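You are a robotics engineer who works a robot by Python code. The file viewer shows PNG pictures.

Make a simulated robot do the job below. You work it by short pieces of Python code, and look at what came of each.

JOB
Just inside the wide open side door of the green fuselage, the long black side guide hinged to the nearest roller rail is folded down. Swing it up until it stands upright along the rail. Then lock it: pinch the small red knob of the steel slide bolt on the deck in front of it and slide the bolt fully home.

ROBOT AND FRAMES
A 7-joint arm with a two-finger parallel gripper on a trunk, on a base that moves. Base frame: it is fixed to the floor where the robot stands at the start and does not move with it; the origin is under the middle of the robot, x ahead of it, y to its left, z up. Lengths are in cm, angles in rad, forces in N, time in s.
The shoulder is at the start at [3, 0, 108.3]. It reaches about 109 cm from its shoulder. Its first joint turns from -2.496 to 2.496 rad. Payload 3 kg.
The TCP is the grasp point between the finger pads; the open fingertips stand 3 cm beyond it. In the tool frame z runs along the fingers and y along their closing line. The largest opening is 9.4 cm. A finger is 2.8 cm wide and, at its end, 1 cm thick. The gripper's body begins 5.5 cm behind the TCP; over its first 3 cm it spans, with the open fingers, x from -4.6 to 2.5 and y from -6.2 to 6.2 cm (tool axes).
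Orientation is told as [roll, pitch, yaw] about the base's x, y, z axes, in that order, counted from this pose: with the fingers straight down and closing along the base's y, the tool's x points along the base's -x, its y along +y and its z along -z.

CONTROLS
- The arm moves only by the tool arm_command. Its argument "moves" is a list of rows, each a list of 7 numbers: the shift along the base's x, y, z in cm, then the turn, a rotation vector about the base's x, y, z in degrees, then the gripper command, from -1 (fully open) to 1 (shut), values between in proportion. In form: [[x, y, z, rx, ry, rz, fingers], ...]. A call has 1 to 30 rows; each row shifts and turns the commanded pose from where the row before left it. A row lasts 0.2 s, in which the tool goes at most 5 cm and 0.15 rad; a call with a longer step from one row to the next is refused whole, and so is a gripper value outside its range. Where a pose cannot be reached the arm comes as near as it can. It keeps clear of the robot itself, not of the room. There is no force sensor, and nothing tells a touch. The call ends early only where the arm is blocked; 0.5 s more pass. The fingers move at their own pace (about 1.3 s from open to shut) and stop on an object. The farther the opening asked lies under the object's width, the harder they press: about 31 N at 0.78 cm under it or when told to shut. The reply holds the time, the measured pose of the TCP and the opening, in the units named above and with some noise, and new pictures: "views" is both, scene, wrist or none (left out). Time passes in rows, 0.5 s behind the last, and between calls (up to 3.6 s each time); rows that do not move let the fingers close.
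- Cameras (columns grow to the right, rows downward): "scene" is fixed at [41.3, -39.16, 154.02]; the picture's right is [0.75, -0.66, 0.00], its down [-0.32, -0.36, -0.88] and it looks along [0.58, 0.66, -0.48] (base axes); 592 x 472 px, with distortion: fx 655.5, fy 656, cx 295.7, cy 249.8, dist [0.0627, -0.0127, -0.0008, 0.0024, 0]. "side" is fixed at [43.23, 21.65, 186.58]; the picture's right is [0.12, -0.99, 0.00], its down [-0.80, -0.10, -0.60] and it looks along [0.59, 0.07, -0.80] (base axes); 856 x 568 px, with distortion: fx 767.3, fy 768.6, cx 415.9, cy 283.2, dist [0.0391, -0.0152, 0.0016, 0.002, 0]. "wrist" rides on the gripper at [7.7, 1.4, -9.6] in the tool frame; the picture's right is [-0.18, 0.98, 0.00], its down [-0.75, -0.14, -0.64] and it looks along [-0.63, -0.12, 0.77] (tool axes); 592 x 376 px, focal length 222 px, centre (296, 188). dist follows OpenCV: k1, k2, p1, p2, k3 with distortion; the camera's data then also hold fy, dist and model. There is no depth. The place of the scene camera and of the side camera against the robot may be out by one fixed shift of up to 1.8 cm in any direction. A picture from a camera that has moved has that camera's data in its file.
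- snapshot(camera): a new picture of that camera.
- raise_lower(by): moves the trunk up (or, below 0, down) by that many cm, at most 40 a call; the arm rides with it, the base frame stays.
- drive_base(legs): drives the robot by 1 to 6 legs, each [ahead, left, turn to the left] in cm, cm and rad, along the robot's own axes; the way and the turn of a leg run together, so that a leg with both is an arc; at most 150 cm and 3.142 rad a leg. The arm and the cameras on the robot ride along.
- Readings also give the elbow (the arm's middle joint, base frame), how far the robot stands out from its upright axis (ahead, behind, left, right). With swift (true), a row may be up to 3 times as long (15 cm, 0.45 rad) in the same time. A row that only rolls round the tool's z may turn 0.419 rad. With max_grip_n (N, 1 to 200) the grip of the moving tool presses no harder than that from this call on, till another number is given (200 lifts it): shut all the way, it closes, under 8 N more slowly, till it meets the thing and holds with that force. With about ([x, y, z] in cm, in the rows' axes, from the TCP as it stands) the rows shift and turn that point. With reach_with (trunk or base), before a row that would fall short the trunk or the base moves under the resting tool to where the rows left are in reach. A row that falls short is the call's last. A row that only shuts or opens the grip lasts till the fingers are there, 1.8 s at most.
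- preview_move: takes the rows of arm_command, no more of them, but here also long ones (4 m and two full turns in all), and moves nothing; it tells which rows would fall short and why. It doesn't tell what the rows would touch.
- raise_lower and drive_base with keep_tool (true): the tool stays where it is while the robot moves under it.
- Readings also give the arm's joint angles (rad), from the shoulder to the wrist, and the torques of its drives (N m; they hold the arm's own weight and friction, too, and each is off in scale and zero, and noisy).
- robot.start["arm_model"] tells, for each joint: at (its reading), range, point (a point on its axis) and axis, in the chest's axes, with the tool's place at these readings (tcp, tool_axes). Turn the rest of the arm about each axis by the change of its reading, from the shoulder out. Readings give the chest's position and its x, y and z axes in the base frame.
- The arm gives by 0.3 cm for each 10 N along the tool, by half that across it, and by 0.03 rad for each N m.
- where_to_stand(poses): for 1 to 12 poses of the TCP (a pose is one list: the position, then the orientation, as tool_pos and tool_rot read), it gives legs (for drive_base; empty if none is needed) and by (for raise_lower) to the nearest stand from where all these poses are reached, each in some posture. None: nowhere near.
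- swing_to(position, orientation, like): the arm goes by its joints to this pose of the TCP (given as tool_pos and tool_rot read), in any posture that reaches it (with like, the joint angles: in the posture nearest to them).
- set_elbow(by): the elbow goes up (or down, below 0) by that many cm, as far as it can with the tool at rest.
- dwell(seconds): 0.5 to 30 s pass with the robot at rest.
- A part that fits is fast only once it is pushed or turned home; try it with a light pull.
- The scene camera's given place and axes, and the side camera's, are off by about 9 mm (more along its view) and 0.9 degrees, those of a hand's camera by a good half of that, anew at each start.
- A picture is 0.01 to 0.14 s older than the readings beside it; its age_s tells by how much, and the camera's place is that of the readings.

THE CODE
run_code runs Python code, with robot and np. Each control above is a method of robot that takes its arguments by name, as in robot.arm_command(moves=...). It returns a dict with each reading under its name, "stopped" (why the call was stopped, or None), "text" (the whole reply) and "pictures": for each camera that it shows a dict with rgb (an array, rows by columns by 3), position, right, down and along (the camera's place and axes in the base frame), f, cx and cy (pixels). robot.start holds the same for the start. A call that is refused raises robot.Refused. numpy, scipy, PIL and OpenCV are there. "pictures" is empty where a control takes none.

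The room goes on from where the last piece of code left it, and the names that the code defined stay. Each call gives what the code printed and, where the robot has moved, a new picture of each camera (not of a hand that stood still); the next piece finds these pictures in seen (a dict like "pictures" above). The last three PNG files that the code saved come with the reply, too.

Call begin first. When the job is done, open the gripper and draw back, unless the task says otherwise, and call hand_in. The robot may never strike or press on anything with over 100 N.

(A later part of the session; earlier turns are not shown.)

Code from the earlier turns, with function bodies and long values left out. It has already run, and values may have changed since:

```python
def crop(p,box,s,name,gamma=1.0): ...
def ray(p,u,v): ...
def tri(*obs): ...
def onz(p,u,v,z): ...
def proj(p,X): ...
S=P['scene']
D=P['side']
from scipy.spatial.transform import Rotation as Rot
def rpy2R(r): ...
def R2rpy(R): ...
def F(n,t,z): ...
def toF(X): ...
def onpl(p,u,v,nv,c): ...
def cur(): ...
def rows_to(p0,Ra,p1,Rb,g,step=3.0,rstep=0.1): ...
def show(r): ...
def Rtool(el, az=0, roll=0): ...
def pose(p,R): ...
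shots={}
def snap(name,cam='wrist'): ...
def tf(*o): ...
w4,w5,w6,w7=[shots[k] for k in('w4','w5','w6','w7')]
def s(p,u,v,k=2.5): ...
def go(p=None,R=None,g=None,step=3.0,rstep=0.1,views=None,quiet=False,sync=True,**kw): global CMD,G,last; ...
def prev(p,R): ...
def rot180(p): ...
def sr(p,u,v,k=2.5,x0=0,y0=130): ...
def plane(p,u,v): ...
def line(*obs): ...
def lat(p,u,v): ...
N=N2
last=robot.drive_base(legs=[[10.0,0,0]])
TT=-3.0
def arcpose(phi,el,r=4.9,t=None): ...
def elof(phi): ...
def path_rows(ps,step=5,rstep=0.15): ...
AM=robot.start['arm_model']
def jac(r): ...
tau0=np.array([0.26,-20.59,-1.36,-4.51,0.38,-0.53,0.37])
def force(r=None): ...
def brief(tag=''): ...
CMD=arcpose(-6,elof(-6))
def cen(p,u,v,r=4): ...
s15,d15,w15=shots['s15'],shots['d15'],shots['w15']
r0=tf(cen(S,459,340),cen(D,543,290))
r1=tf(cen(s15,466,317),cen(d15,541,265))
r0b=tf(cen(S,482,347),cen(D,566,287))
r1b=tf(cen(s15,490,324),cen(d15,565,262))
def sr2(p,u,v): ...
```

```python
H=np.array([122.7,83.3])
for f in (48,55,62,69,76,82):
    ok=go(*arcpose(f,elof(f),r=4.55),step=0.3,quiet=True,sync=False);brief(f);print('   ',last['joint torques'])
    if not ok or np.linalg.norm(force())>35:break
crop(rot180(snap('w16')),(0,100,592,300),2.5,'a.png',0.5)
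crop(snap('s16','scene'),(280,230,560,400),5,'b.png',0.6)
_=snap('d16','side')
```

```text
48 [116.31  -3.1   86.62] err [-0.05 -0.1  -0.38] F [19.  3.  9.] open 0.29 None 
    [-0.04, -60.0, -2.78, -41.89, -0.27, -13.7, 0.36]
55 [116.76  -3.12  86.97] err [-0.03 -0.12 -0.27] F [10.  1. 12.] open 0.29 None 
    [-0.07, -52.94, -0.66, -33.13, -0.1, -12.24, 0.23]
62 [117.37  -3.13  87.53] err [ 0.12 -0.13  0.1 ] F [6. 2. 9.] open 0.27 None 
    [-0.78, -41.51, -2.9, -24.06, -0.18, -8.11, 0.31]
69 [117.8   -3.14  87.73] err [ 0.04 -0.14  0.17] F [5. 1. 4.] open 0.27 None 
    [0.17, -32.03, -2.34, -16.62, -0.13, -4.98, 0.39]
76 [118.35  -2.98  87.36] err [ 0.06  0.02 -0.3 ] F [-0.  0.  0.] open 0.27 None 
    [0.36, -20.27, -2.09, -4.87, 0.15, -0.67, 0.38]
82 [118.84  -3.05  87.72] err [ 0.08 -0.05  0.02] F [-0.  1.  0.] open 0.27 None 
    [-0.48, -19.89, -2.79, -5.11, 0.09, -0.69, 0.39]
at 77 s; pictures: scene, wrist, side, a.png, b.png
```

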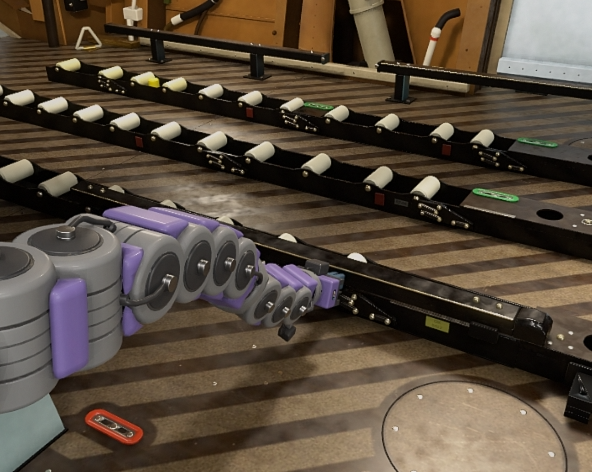

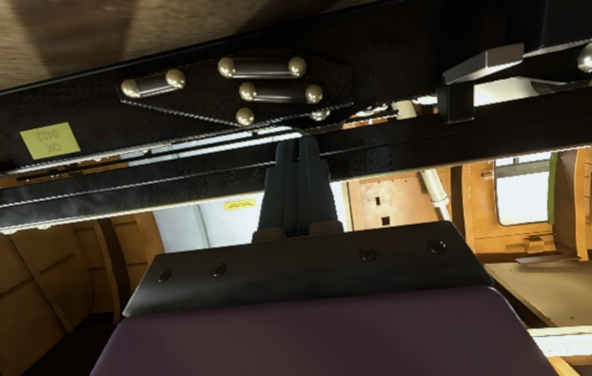

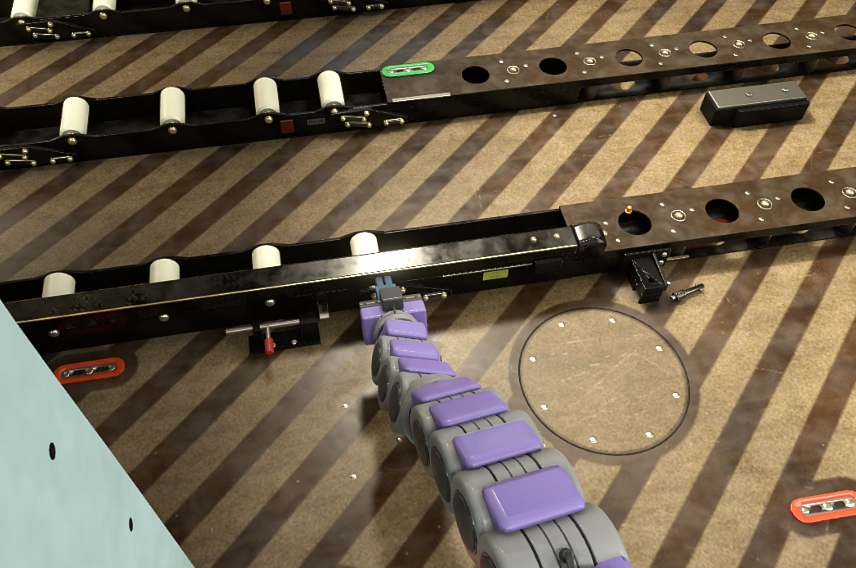

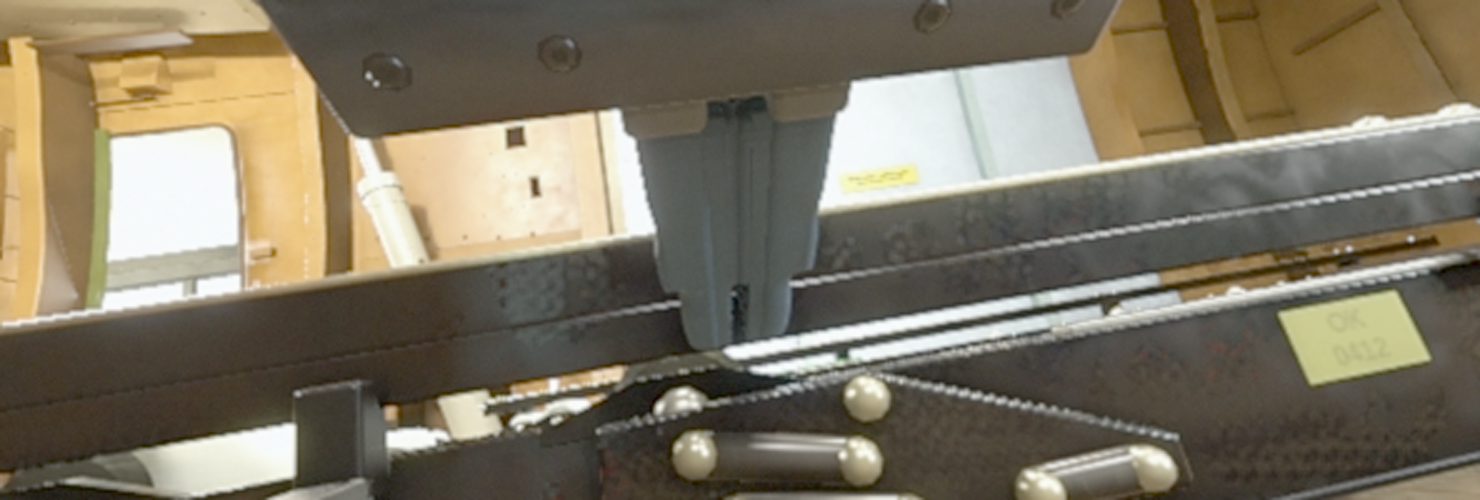

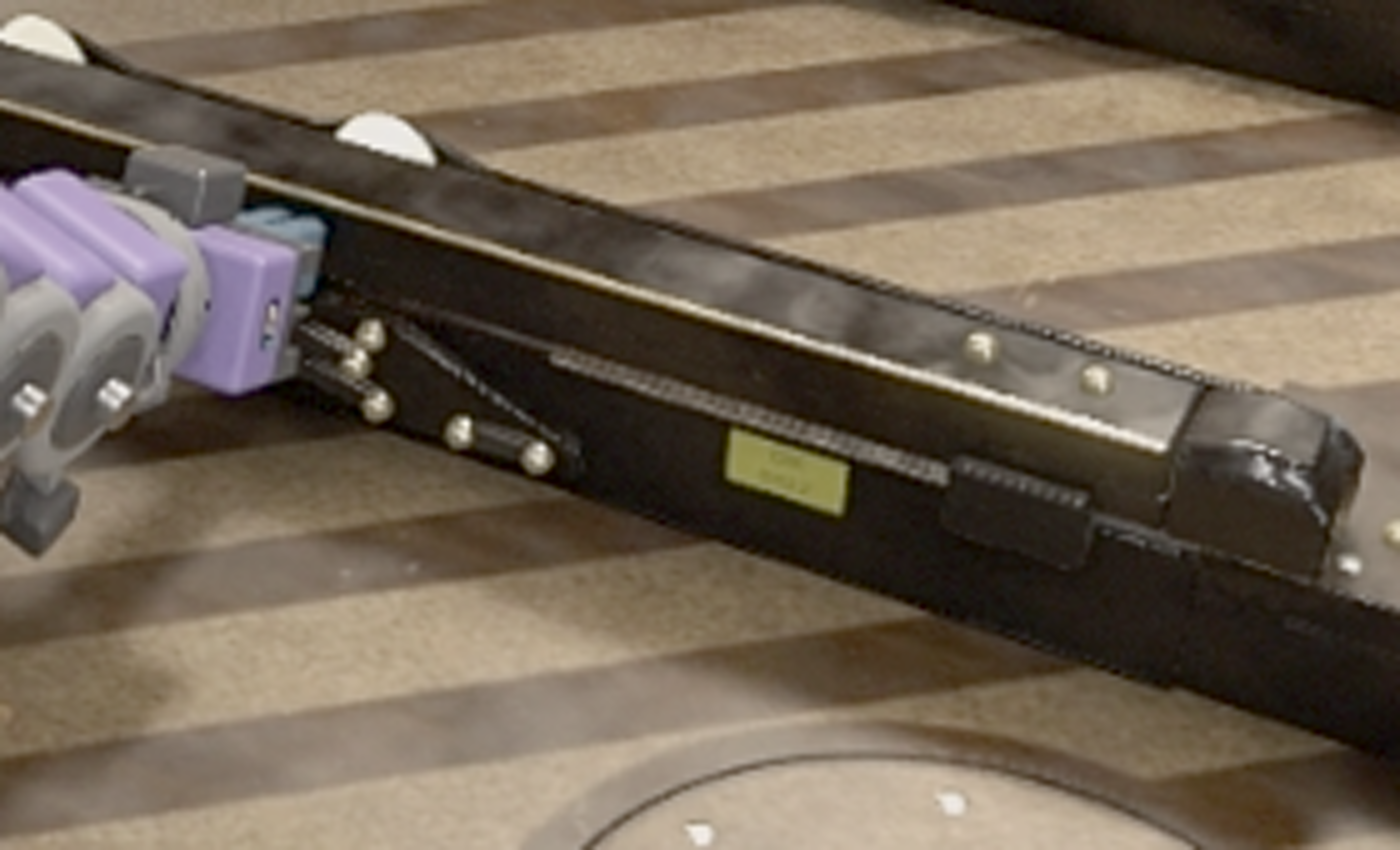

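```python
s16,d16,w16=shots['s16'],shots['d16'],shots['w16']
r2=tf(cen(s16,476,299,3),cen(d16,533,239,3));print(r2,r2[1]-r0[1])
A,B_,C_=[np.array([116.7,85.4])+(r[1]-r0[1])[[0,2]] for r in (r0,r1,r2)]
M=2*np.array([B_-A,C_-A]);c=np.linalg.solve(M,[B_@B_-A@A,C_@C_-A@A]);print('centre',c)
an=lambda v:np.degrees(np.arctan2(v[1],-v[0]))
print('turn',an(C_-c)-an(A-c),'with H',an(C_-H)-an(A-H))
go(F(108,TT,89),Rtool(30),step=1.5)
go(F(104,6,90),Rtool(42,5),g=-0.2,step=2)
crop(rot180(snap('w17')),(0,130,592,330),2.5,'a.png',0.5)
crop(snap('d17','side'),(200,270,360,370),8,'b.png',0.6)
```

```text
(array([126.1 ,  12.02,  91.58]), array([123.74, -27.1 ,  91.58]), [1.09, 1.09]) [7.62 0.01 3.9 ]
centre [122.56897281  83.32708389]
turn 86.88591292607289 with H 85.81952890315156
pos [103.75, 29.95, 89.05] F [107.94  -3.2   89.05] rot [0.0, -1.048, 0.309] open 0.27 stopped None
  q [0.426, 0.45, -0.412, 0.335, 0.412, -0.213, -0.002] tau [-0.21, -16.78, 0.72, -3.14, 0.47, -0.78, 0.34] elbow [ 76.69  -3.03 120.79] out [80.7, 28.7, 26.9, 26.0] base [30.46, 5.2, 0.3] trunk [-17.0, 22.0]
pos [97.34, 37.54, 90.0] F [104.16   5.99  90.  ] rot [-0.001, -0.838, 0.398] open 5.58 stopped None
  q [0.325, 0.4, -0.478, 0.34, 0.476, -0.108, 0.108] tau [0.14, -16.04, 1.84, -2.57, 0.41, -0.65, 0.38] elbow [ 74.52   4.02 125.05] out [76.9, 28.7, 26.9, 26.0] base [30.46, 5.2, 0.3] trunk [-17.0, 22.0]
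at 82 s; pictures: scene, wrist, side, a.png, b.png
```

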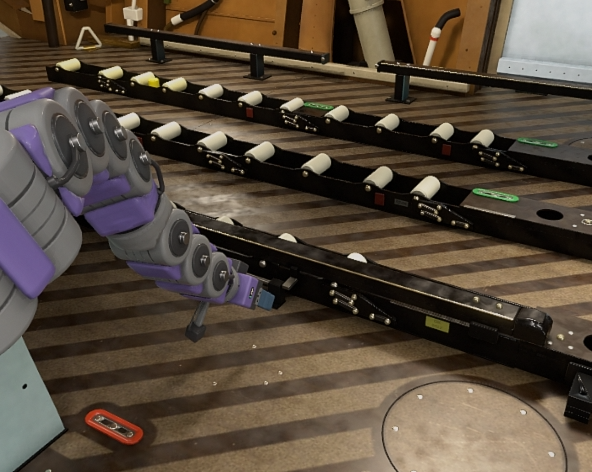

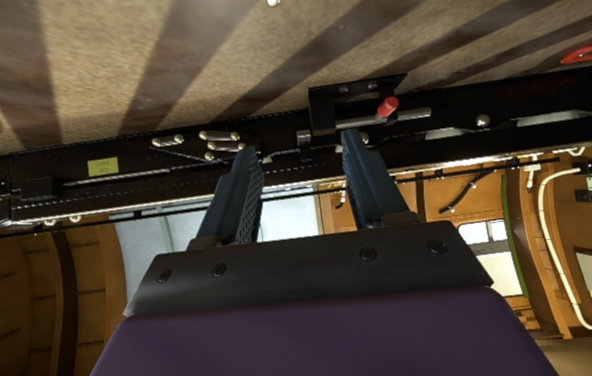

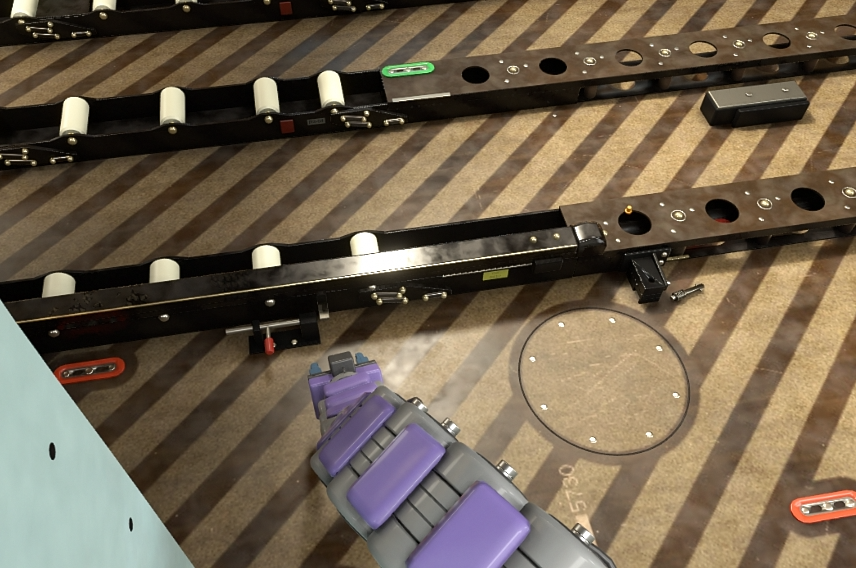

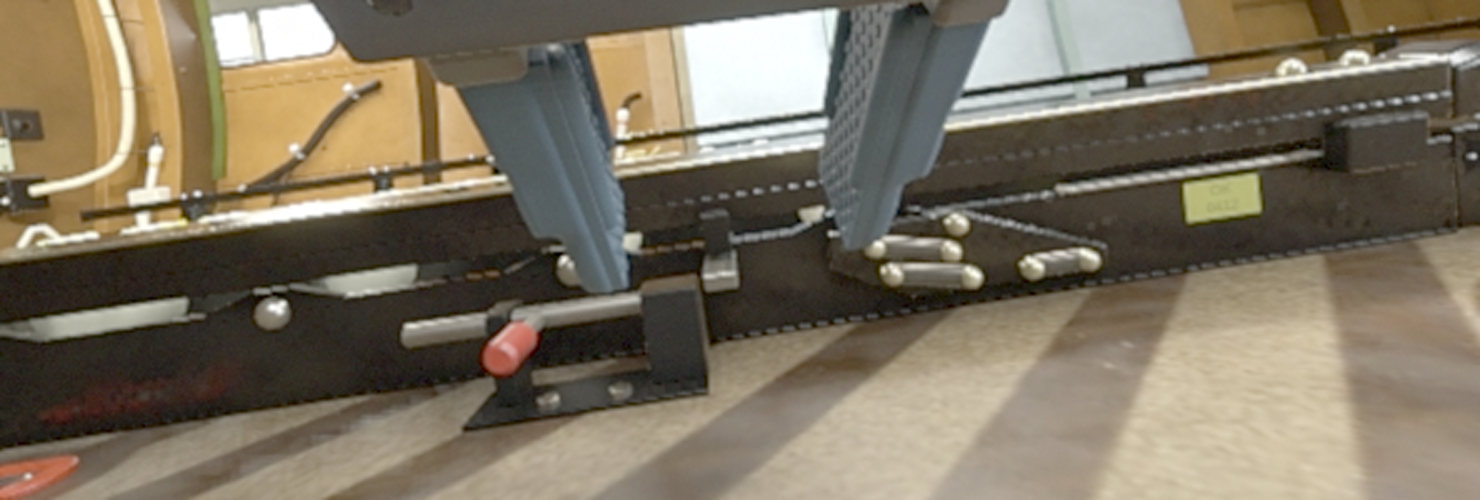

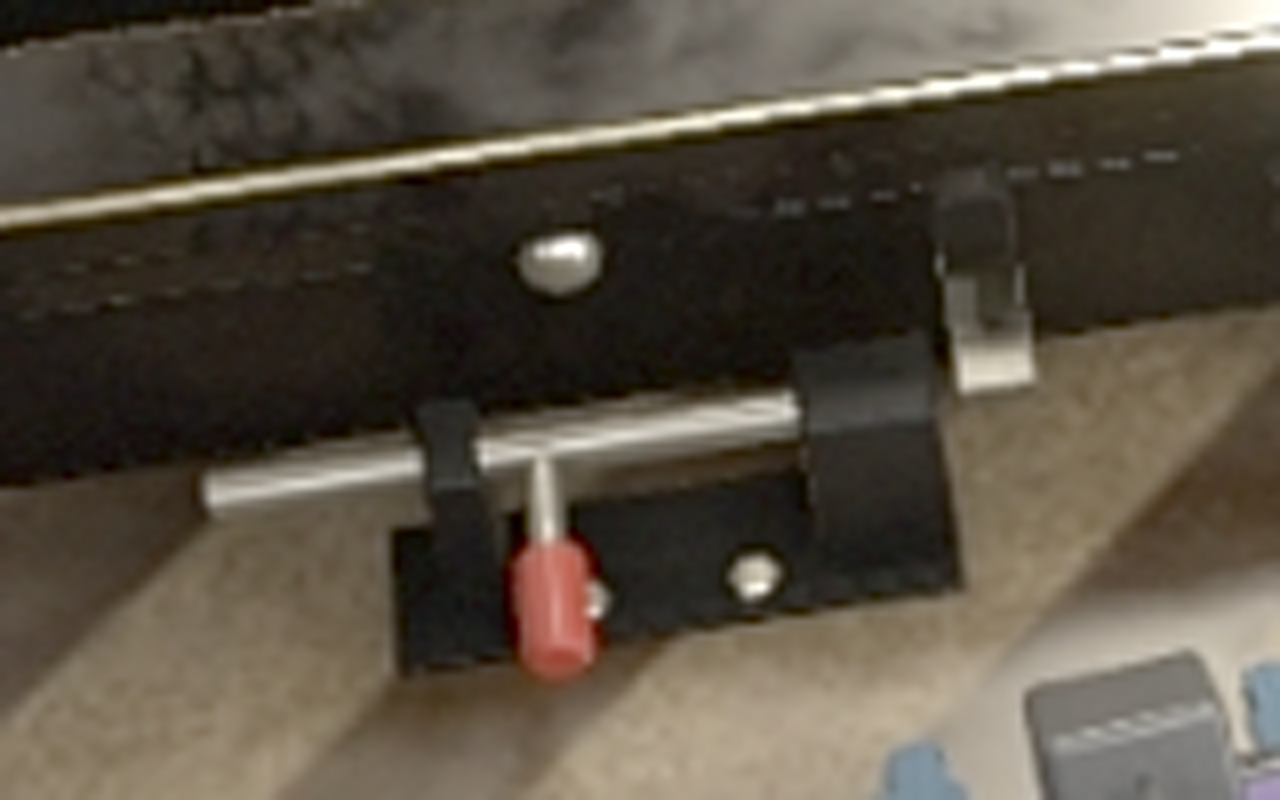

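```python
go(F(110,TT,89),Rtool(25),g=0.95,step=2,quiet=True);brief()
go(F(118.0,TT,87.6),Rtool(23),step=1.2,quiet=True);brief()
go(F(118.8,TT,87.6),Rtool(23),step=0.3,quiet=True);brief()
tau0=np.array(last['joint torques']);print(tau0)
for n_ in (119.05,119.3,119.55,119.8,120.05,120.3):
    ok=go(F(n_,TT,87.6),Rtool(23),step=0.15,quiet=True,sync=False);brief(n_)
    sc=snap('s18','scene');c=cen(sc,476,299,3);c2=cen(sc,499,306,3);print('   ',np.round(c[1:],2),np.round(c2[1:],2),last['joint torques'])
    if not ok or np.linalg.norm(force())>9:break
print(np.round(cen(s16,476,299,3)[1:],2),np.round(cen(s16,499,306,3)[1:],2))
snap('d18','side')
go(F(110,TT,89),Rtool(25),step=1.2,quiet=True);brief()
sc=snap('s19','scene');print(np.round(cen(sc,476,299,3)[1:],2),np.round(cen(sc,499,306,3)[1:],2))
```

```text
[109.98  -3.1   89.13] err [-0.02 -0.1   0.13] F [-1. -1. -1.] open 0.16 None 
 [117.95  -3.12  87.62] err [-0.05 -0.12  0.02] F [-0.  1.  0.] open 0.16 None 
 [118.76  -3.16  87.73] err [-0.04 -0.16  0.13] F [-1.  1.  1.] open 0.16 None 
[  0.33 -20.65  -2.2   -4.96   0.08  -0.67   0.36]
119.05 [119.11  -3.07  87.51] err [ 0.06 -0.07 -0.09] F [-0. -0. -0.] open 0.16 None 
    [476.5  297.97] [499.65 304.71] [0.64, -20.13, -2.2, -4.77, 0.14, -0.59, 0.38]
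119.3 [119.19  -2.94  87.61] err [-0.11  0.06  0.01] F [ 18.   2. -14.] open 0.16 None 
    [476.84 297.89] [499.84 304.63] [0.07, -17.5, -0.05, -12.79, 0.25, -0.1, 0.24]
[476.02 298.36] [499.11 304.76]
 [110.09  -3.09  88.85] err [ 0.09 -0.09 -0.15] F [ 2. -0. -4.] open 0.16 None 
[476.86 297.9 ] [499.85 304.63]
at 90 s; pictures: scene, wrist, side
```

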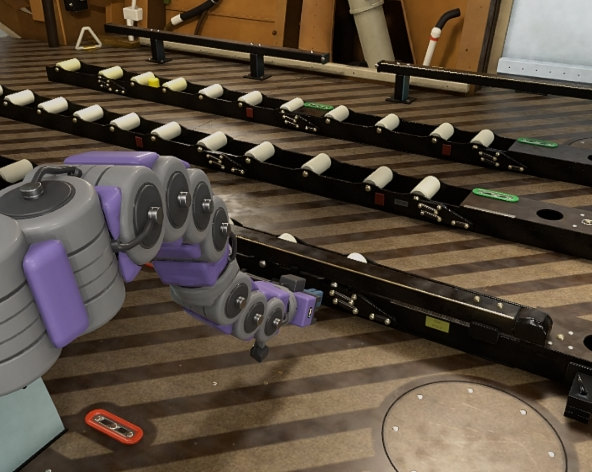

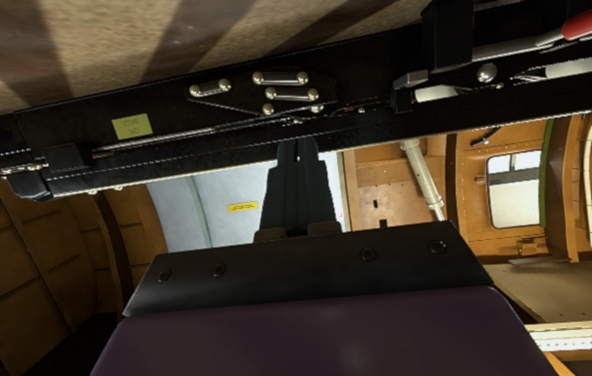

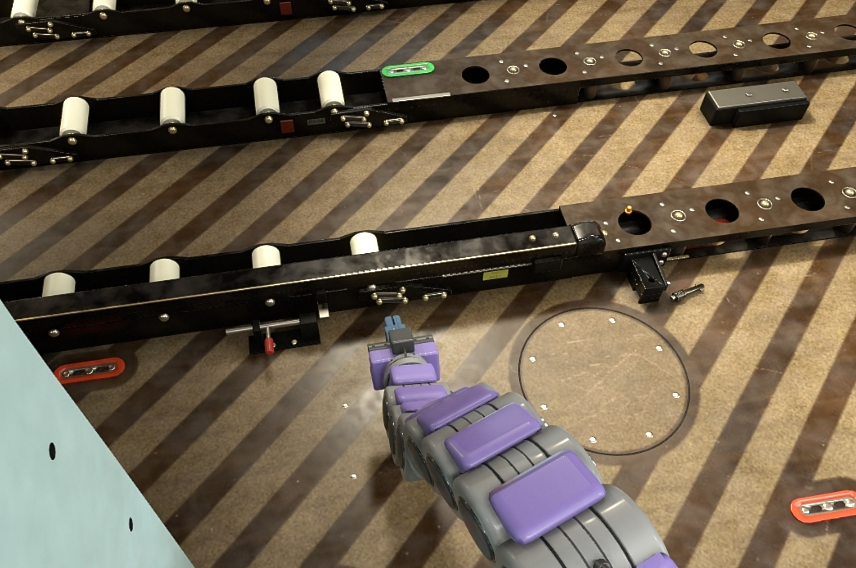

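```python
d19=snap('d19','side');s19=shots['s19']
r3=tf(cen(s19,477,298,3),cen(d19,533,237,3));C_=np.array([116.7,85.4])+(r3[1]-r0[1])[[0,2]]
Hc=np.array([122.57,83.33]);print('turn',an(C_-Hc)-an(A-Hc))
go(F(108,4,88),Rtool(40),g=-0.1,step=2)
snap('w20')
go(F(109,11,86),Rtool(40),step=1.5)
_=snap('w21')
```

```text
turn 91.6590381157091
pos [101.69, 36.73, 87.99] F [108.05   3.89  87.99] rot [-0.004, -0.872, 0.312] open 5.11 stopped None
  q [0.176, 0.457, -0.288, 0.312, 0.599, -0.131, -0.229] tau [0.44, -18.53, -0.12, -3.43, 0.23, -0.63, 0.36] elbow [ 77.96   2.14 122.6 ] out [80.6, 28.7, 26.9, 26.0] base [30.46, 5.2, 0.3] trunk [-18.0, 21.0]
pos [100.48, 43.76, 86.13] F [109.05  10.95  86.13] rot [-0.004, -0.872, 0.312] open 5.11 stopped None
  q [-0.096, 0.487, -0.145, 0.284, 0.756, -0.131, -0.443] tau [0.38, -20.06, -1.0, -3.73, 0.07, -0.5, 0.39] elbow [ 78.68   7.92 120.35] out [81.4, 28.8, 26.9, 26.0] base [30.46, 5.2, 0.3] trunk [-18.0, 21.0]
at 93 s; pictures: scene, wrist, side
```

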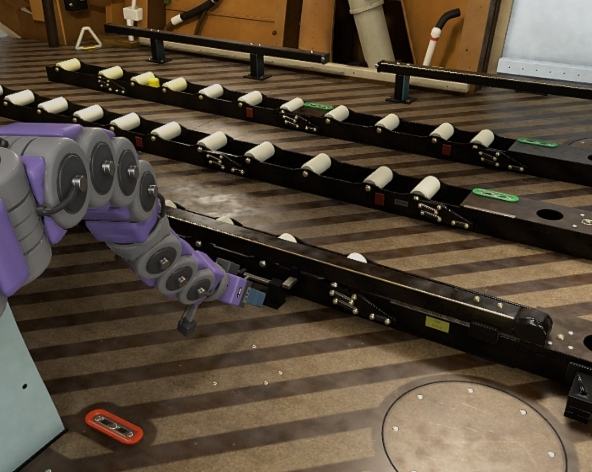

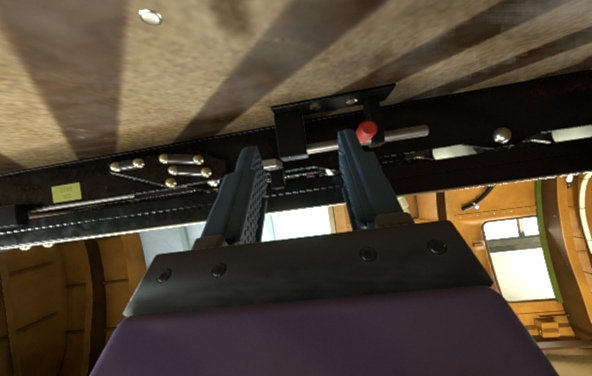

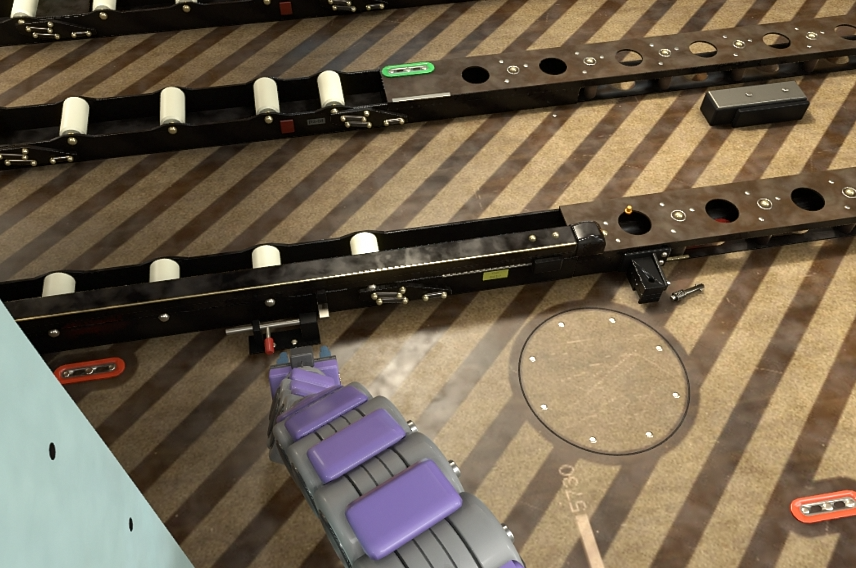

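```python
go(F(110,16.3,84),Rtool(40),step=1.2)
w22=snap('w22');w20,w21,w17=shots['w20'],shots['w21'],shots['w17']
def redmask(p):
    im=p['rgb'].astype(int);return (im[...,0]>im[...,1]*1.6+15)&(im[...,0]>im[...,2]*1.6+15)&(im[...,0]>70)
def knob(p,X=None,r=22):
    X=F(115.9,16.3,82.1) if X is None else X
    u,v=proj(p,X)[0];m=redmask(p);yy,xx=np.nonzero(m);k=np.hypot(xx-u,yy-v)<r
    return (p,xx[k].mean(),yy[k].mean())
ob=[knob(p) for p in (w17,w20,w21,w22,w6,w7)]
print([np.round(o[1:],1) for o in ob]);print(tf(*ob));print(tf(*ob[:4]));print(tf(*ob[1:4]))
crop(rot180(w22),(180,150,420,310),6,'a.png',0.5)
crop(rot180(w21),(140,170,380,310),6,'b.png',0.5)
crop(rot180(w20),(60,190,300,330),6,'c.png',0.5)
```

```text
pos [99.76, 49.08, 83.96] F [109.99  16.23  83.96] rot [-0.005, -0.87, 0.313] open 5.11 stopped None
  q [-0.347, 0.527, -0.007, 0.232, 0.927, -0.113, -0.667] tau [0.09, -20.41, -1.19, -4.36, 0.06, -0.27, 0.33] elbow [ 78.46  12.06 117.02] out [82.5, 28.8, 27.4, 26.0] base [30.46, 5.21, 0.3] trunk [-18.0, 21.0]
[array([387.3, 105.9]), array([445.9,  96.1]), array([365.8, 130.8]), array([304.9, 165.1]), array([250.2, 166.5]), array([ 87.8, 218.8])]
(array([105.09,  51.04,  82.17]), array([115.66,  16.47,  82.17]), [0.12, 0.12, 0.19, 0.07, 0.29, 0.2])
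(array([104.98,  51.09,  82.25]), array([115.57,  16.55,  82.25]), [0.06, 0.02, 0.1, 0.06])
(array([105.04,  51.11,  82.26]), array([115.64,  16.55,  82.26]), [0.01, 0.08, 0.07])
at 94 s; pictures: scene, wrist, side, a.png, b.png, c.png
```

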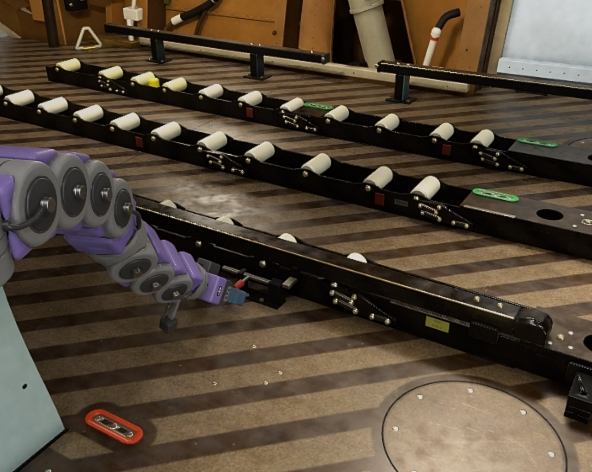

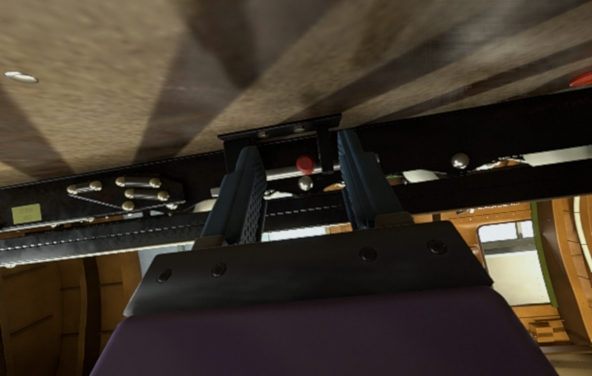

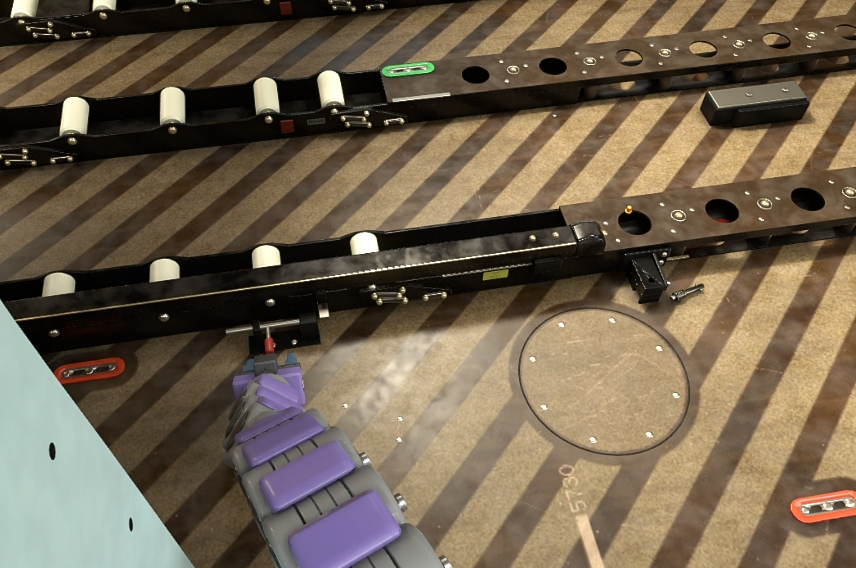

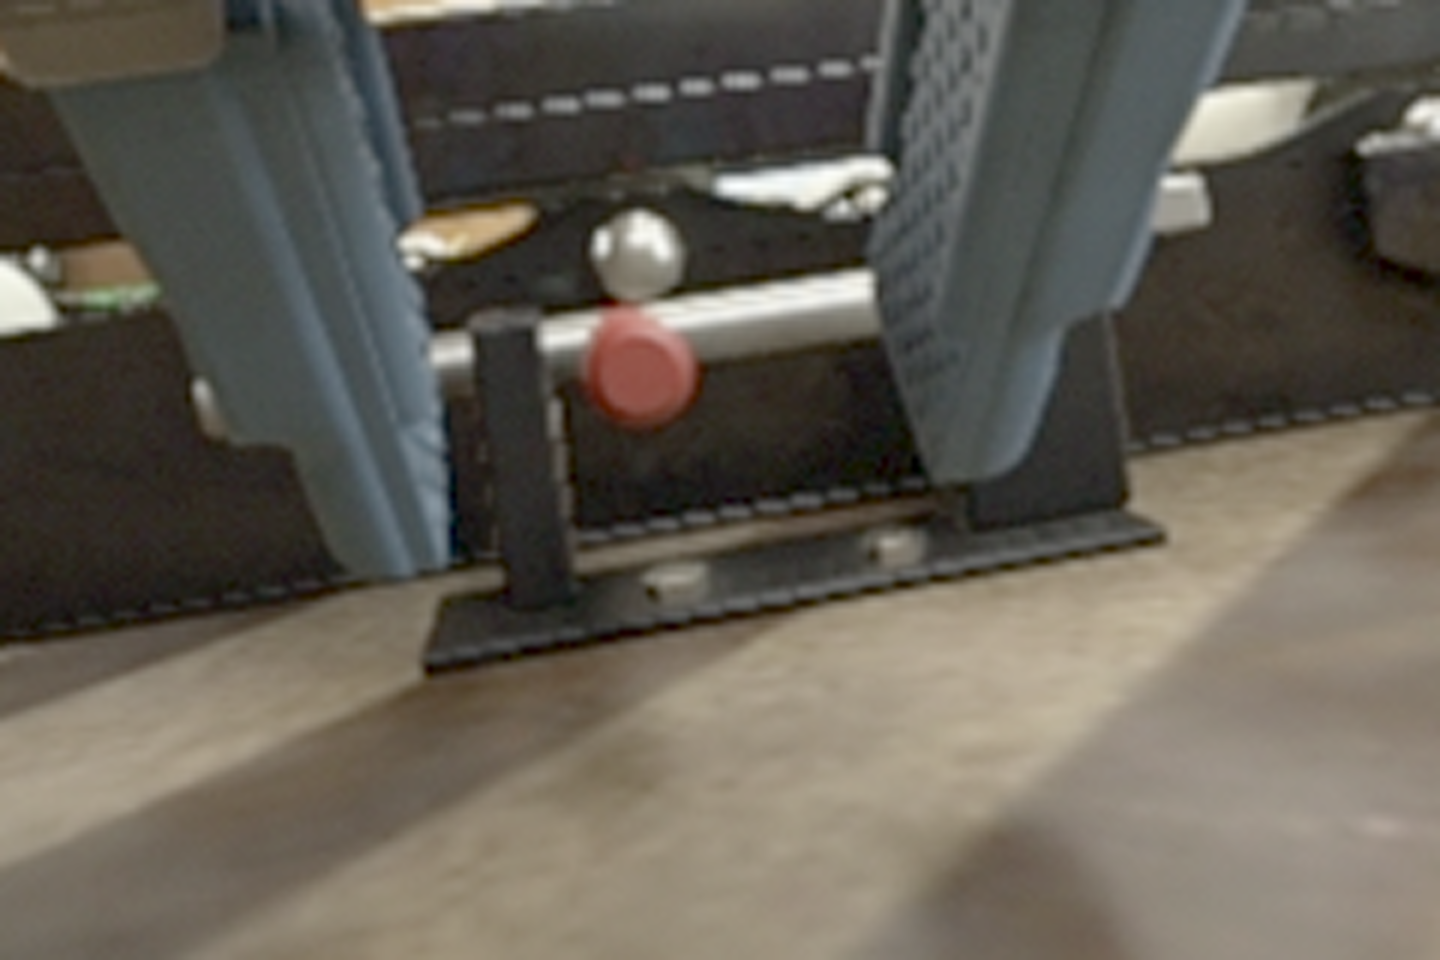

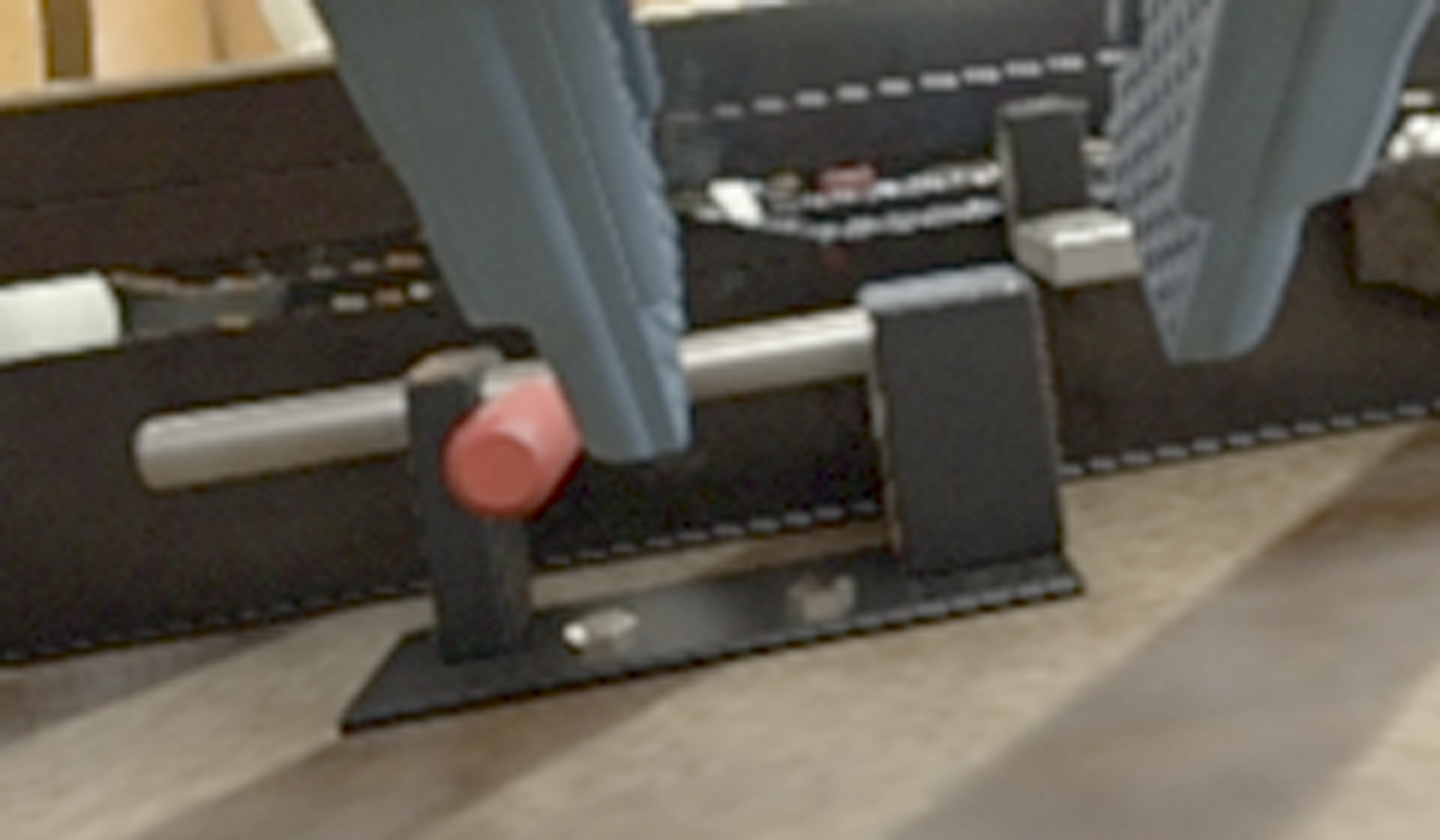

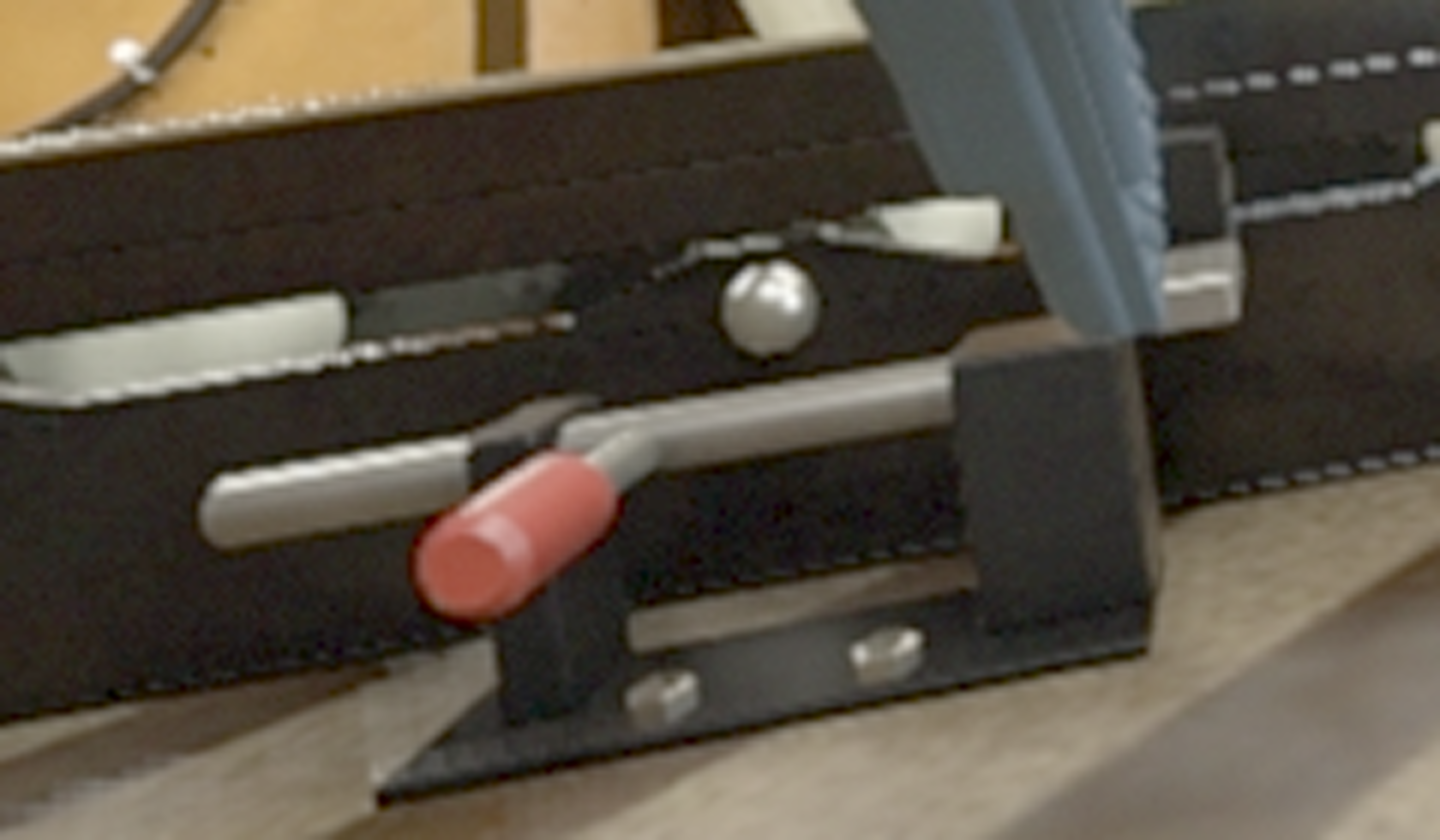

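```python
A_=lambda u,v:sr(w22,u,v,6,180,150);B2=lambda u,v:sr(w21,u,v,6,140,170);C2=lambda u,v:sr(w20,u,v,6,60,190)
print('knob end',tf(A_(645,372),B2(497,470),C2(462,572)))
print('knob base',tf(C2(580,490),A_(636,358)))
print('R post front TL',tf(B2(870,312),C2(953,368)))
print('R post front BL',tf(B2(905,570),C2(985,635),A_(975,528)))
print('R post front BR',tf(B2(1062,550),C2(1125,612),A_(1128,505)))
print('L post front BL',tf(B2(445,662),C2(508,725),A_(510,610)))
print('L post front TL',tf(B2(410,385),C2(470,445),A_(472,325)))
print('rod end',tf(B2(145,457),C2(210,513)))
print('lug end BL',tf(B2(1060,287),sr(w17,708,292,2.5,0,130)))
print('stem',tf(C2(640,440),(shots['d17'],200+541/8,270+455/8)))
print(robot.preview_move(moves=path_rows([(F(114.6,16.5,83.2),Rtool(40)),(F(114.6,10.5,83.2),Rtool(40))],1))['text'])
```

```text
knob end (array([103.93,  50.77,  82.25]), array([114.47,  16.57,  82.25]), [0.08, 0.09, 0.02])
knob base (array([106.7 ,  51.58,  82.15]), array([117.36,  16.49,  82.15]), [0.09, 0.09])
R post front TL (array([109.84,  47.1 ,  82.82]), array([118.98,  11.27,  82.82]), [0.08, 0.08])
R post front BL (array([109.61,  47.06,  78.42]), array([118.75,  11.3 ,  78.42]), [0.19, 0.13, 0.06])
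R post front BR (array([109.84,  44.56,  78.53]), array([118.2 ,   8.85,  78.53]), [0.17, 0.08, 0.09])
L post front BL (array([107.43,  54.29,  78.32]), array([118.88,  18.85,  78.32]), [0.11, 0.07, 0.05])
L post front TL (array([107.49,  54.27,  82.84]), array([118.93,  18.81,  82.84]), [0.09, 0.04, 0.05])
rod end (array([106.4 ,  58.22,  82.4 ]), array([119.1 ,  22.91,  82.4 ]), [0.0, 0.0])
lug end BL (array([110.04,  43.83,  82.76]), array([118.17,   8.09,  82.76]), [0.2, 0.2])
stem (array([109.51,  53.73,  81.81]), array([120.69,  17.68,  81.81]), [0.52, 0.52])
every row is in reach
at 94 s; pictures: scene, wrist, side
```

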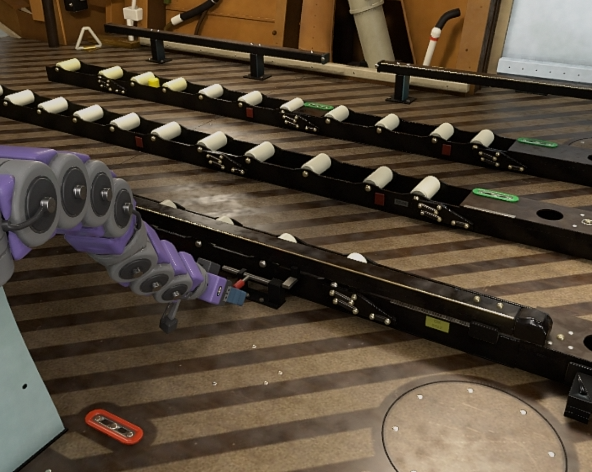

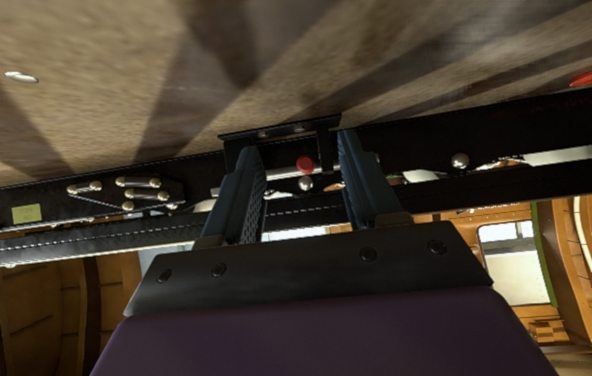

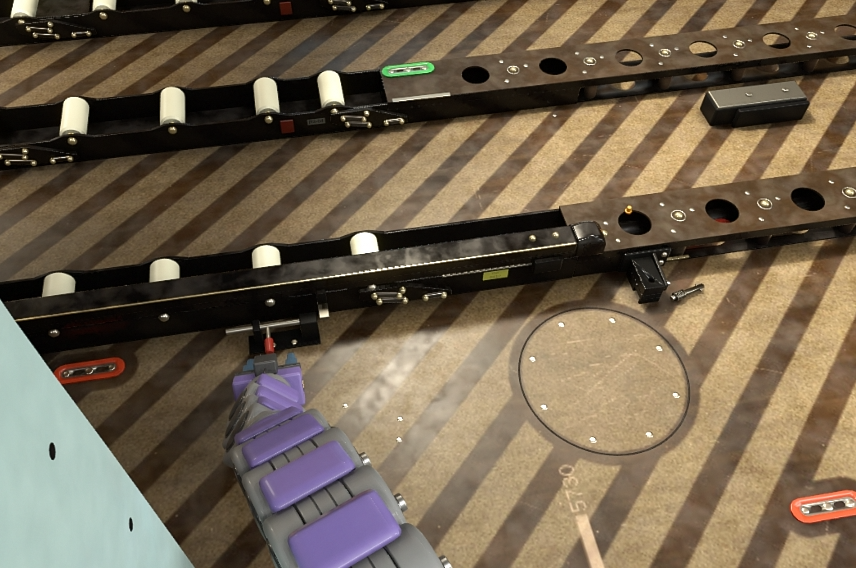

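```python
go(F(112,16.5,83.3),Rtool(40),g=0.15,step=0.8,quiet=True);brief()
go(F(114.5,16.5,83.1),Rtool(40),step=0.5);tau0=np.array(last['joint torques'])
crop(rot180(snap('w23')),(180,150,420,310),5,'a.png',0.5)
last=robot.arm_command(moves=[[0,0,0,0,0,0,1]]+[[0,0,0,0,0,0,1]]*3,max_grip_n=22);G=1
brief();print(last['joint torques'])
crop(rot180(snap('w24')),(180,150,420,310),5,'b.png',0.5)
crop(snap('s24','scene'),(190,240,330,330),8,'c.png',0.6)
```

```text
[112.09  16.42  83.38] err [ 0.09 -0.08  0.08] F [-1. -1.  1.] open 4.03 None 
pos [103.94, 50.64, 83.13] F [114.44  16.44  83.13] rot [0.0, -0.873, 0.309] open 4.03 stopped None
  q [-0.333, 0.586, -0.002, 0.127, 1.669, -0.084, -1.456] tau [-0.43, -21.71, -0.94, -4.47, 0.05, 0.18, 0.38] elbow [ 79.74  11.39 112.8 ] out [86.9, 28.8, 26.9, 26.0] base [30.46, 5.2, 0.3] trunk [-18.0, 21.0]
 [114.49  16.44  83.08] err [-0.01 -0.06 -0.02] F [ 6.  2. -1.] open 1.39 None 
[0.08, -29.16, -0.84, -12.64, -0.3, 0.7, 0.42]
at 100 s; pictures: scene, wrist, side, a.png, b.png, c.png
```

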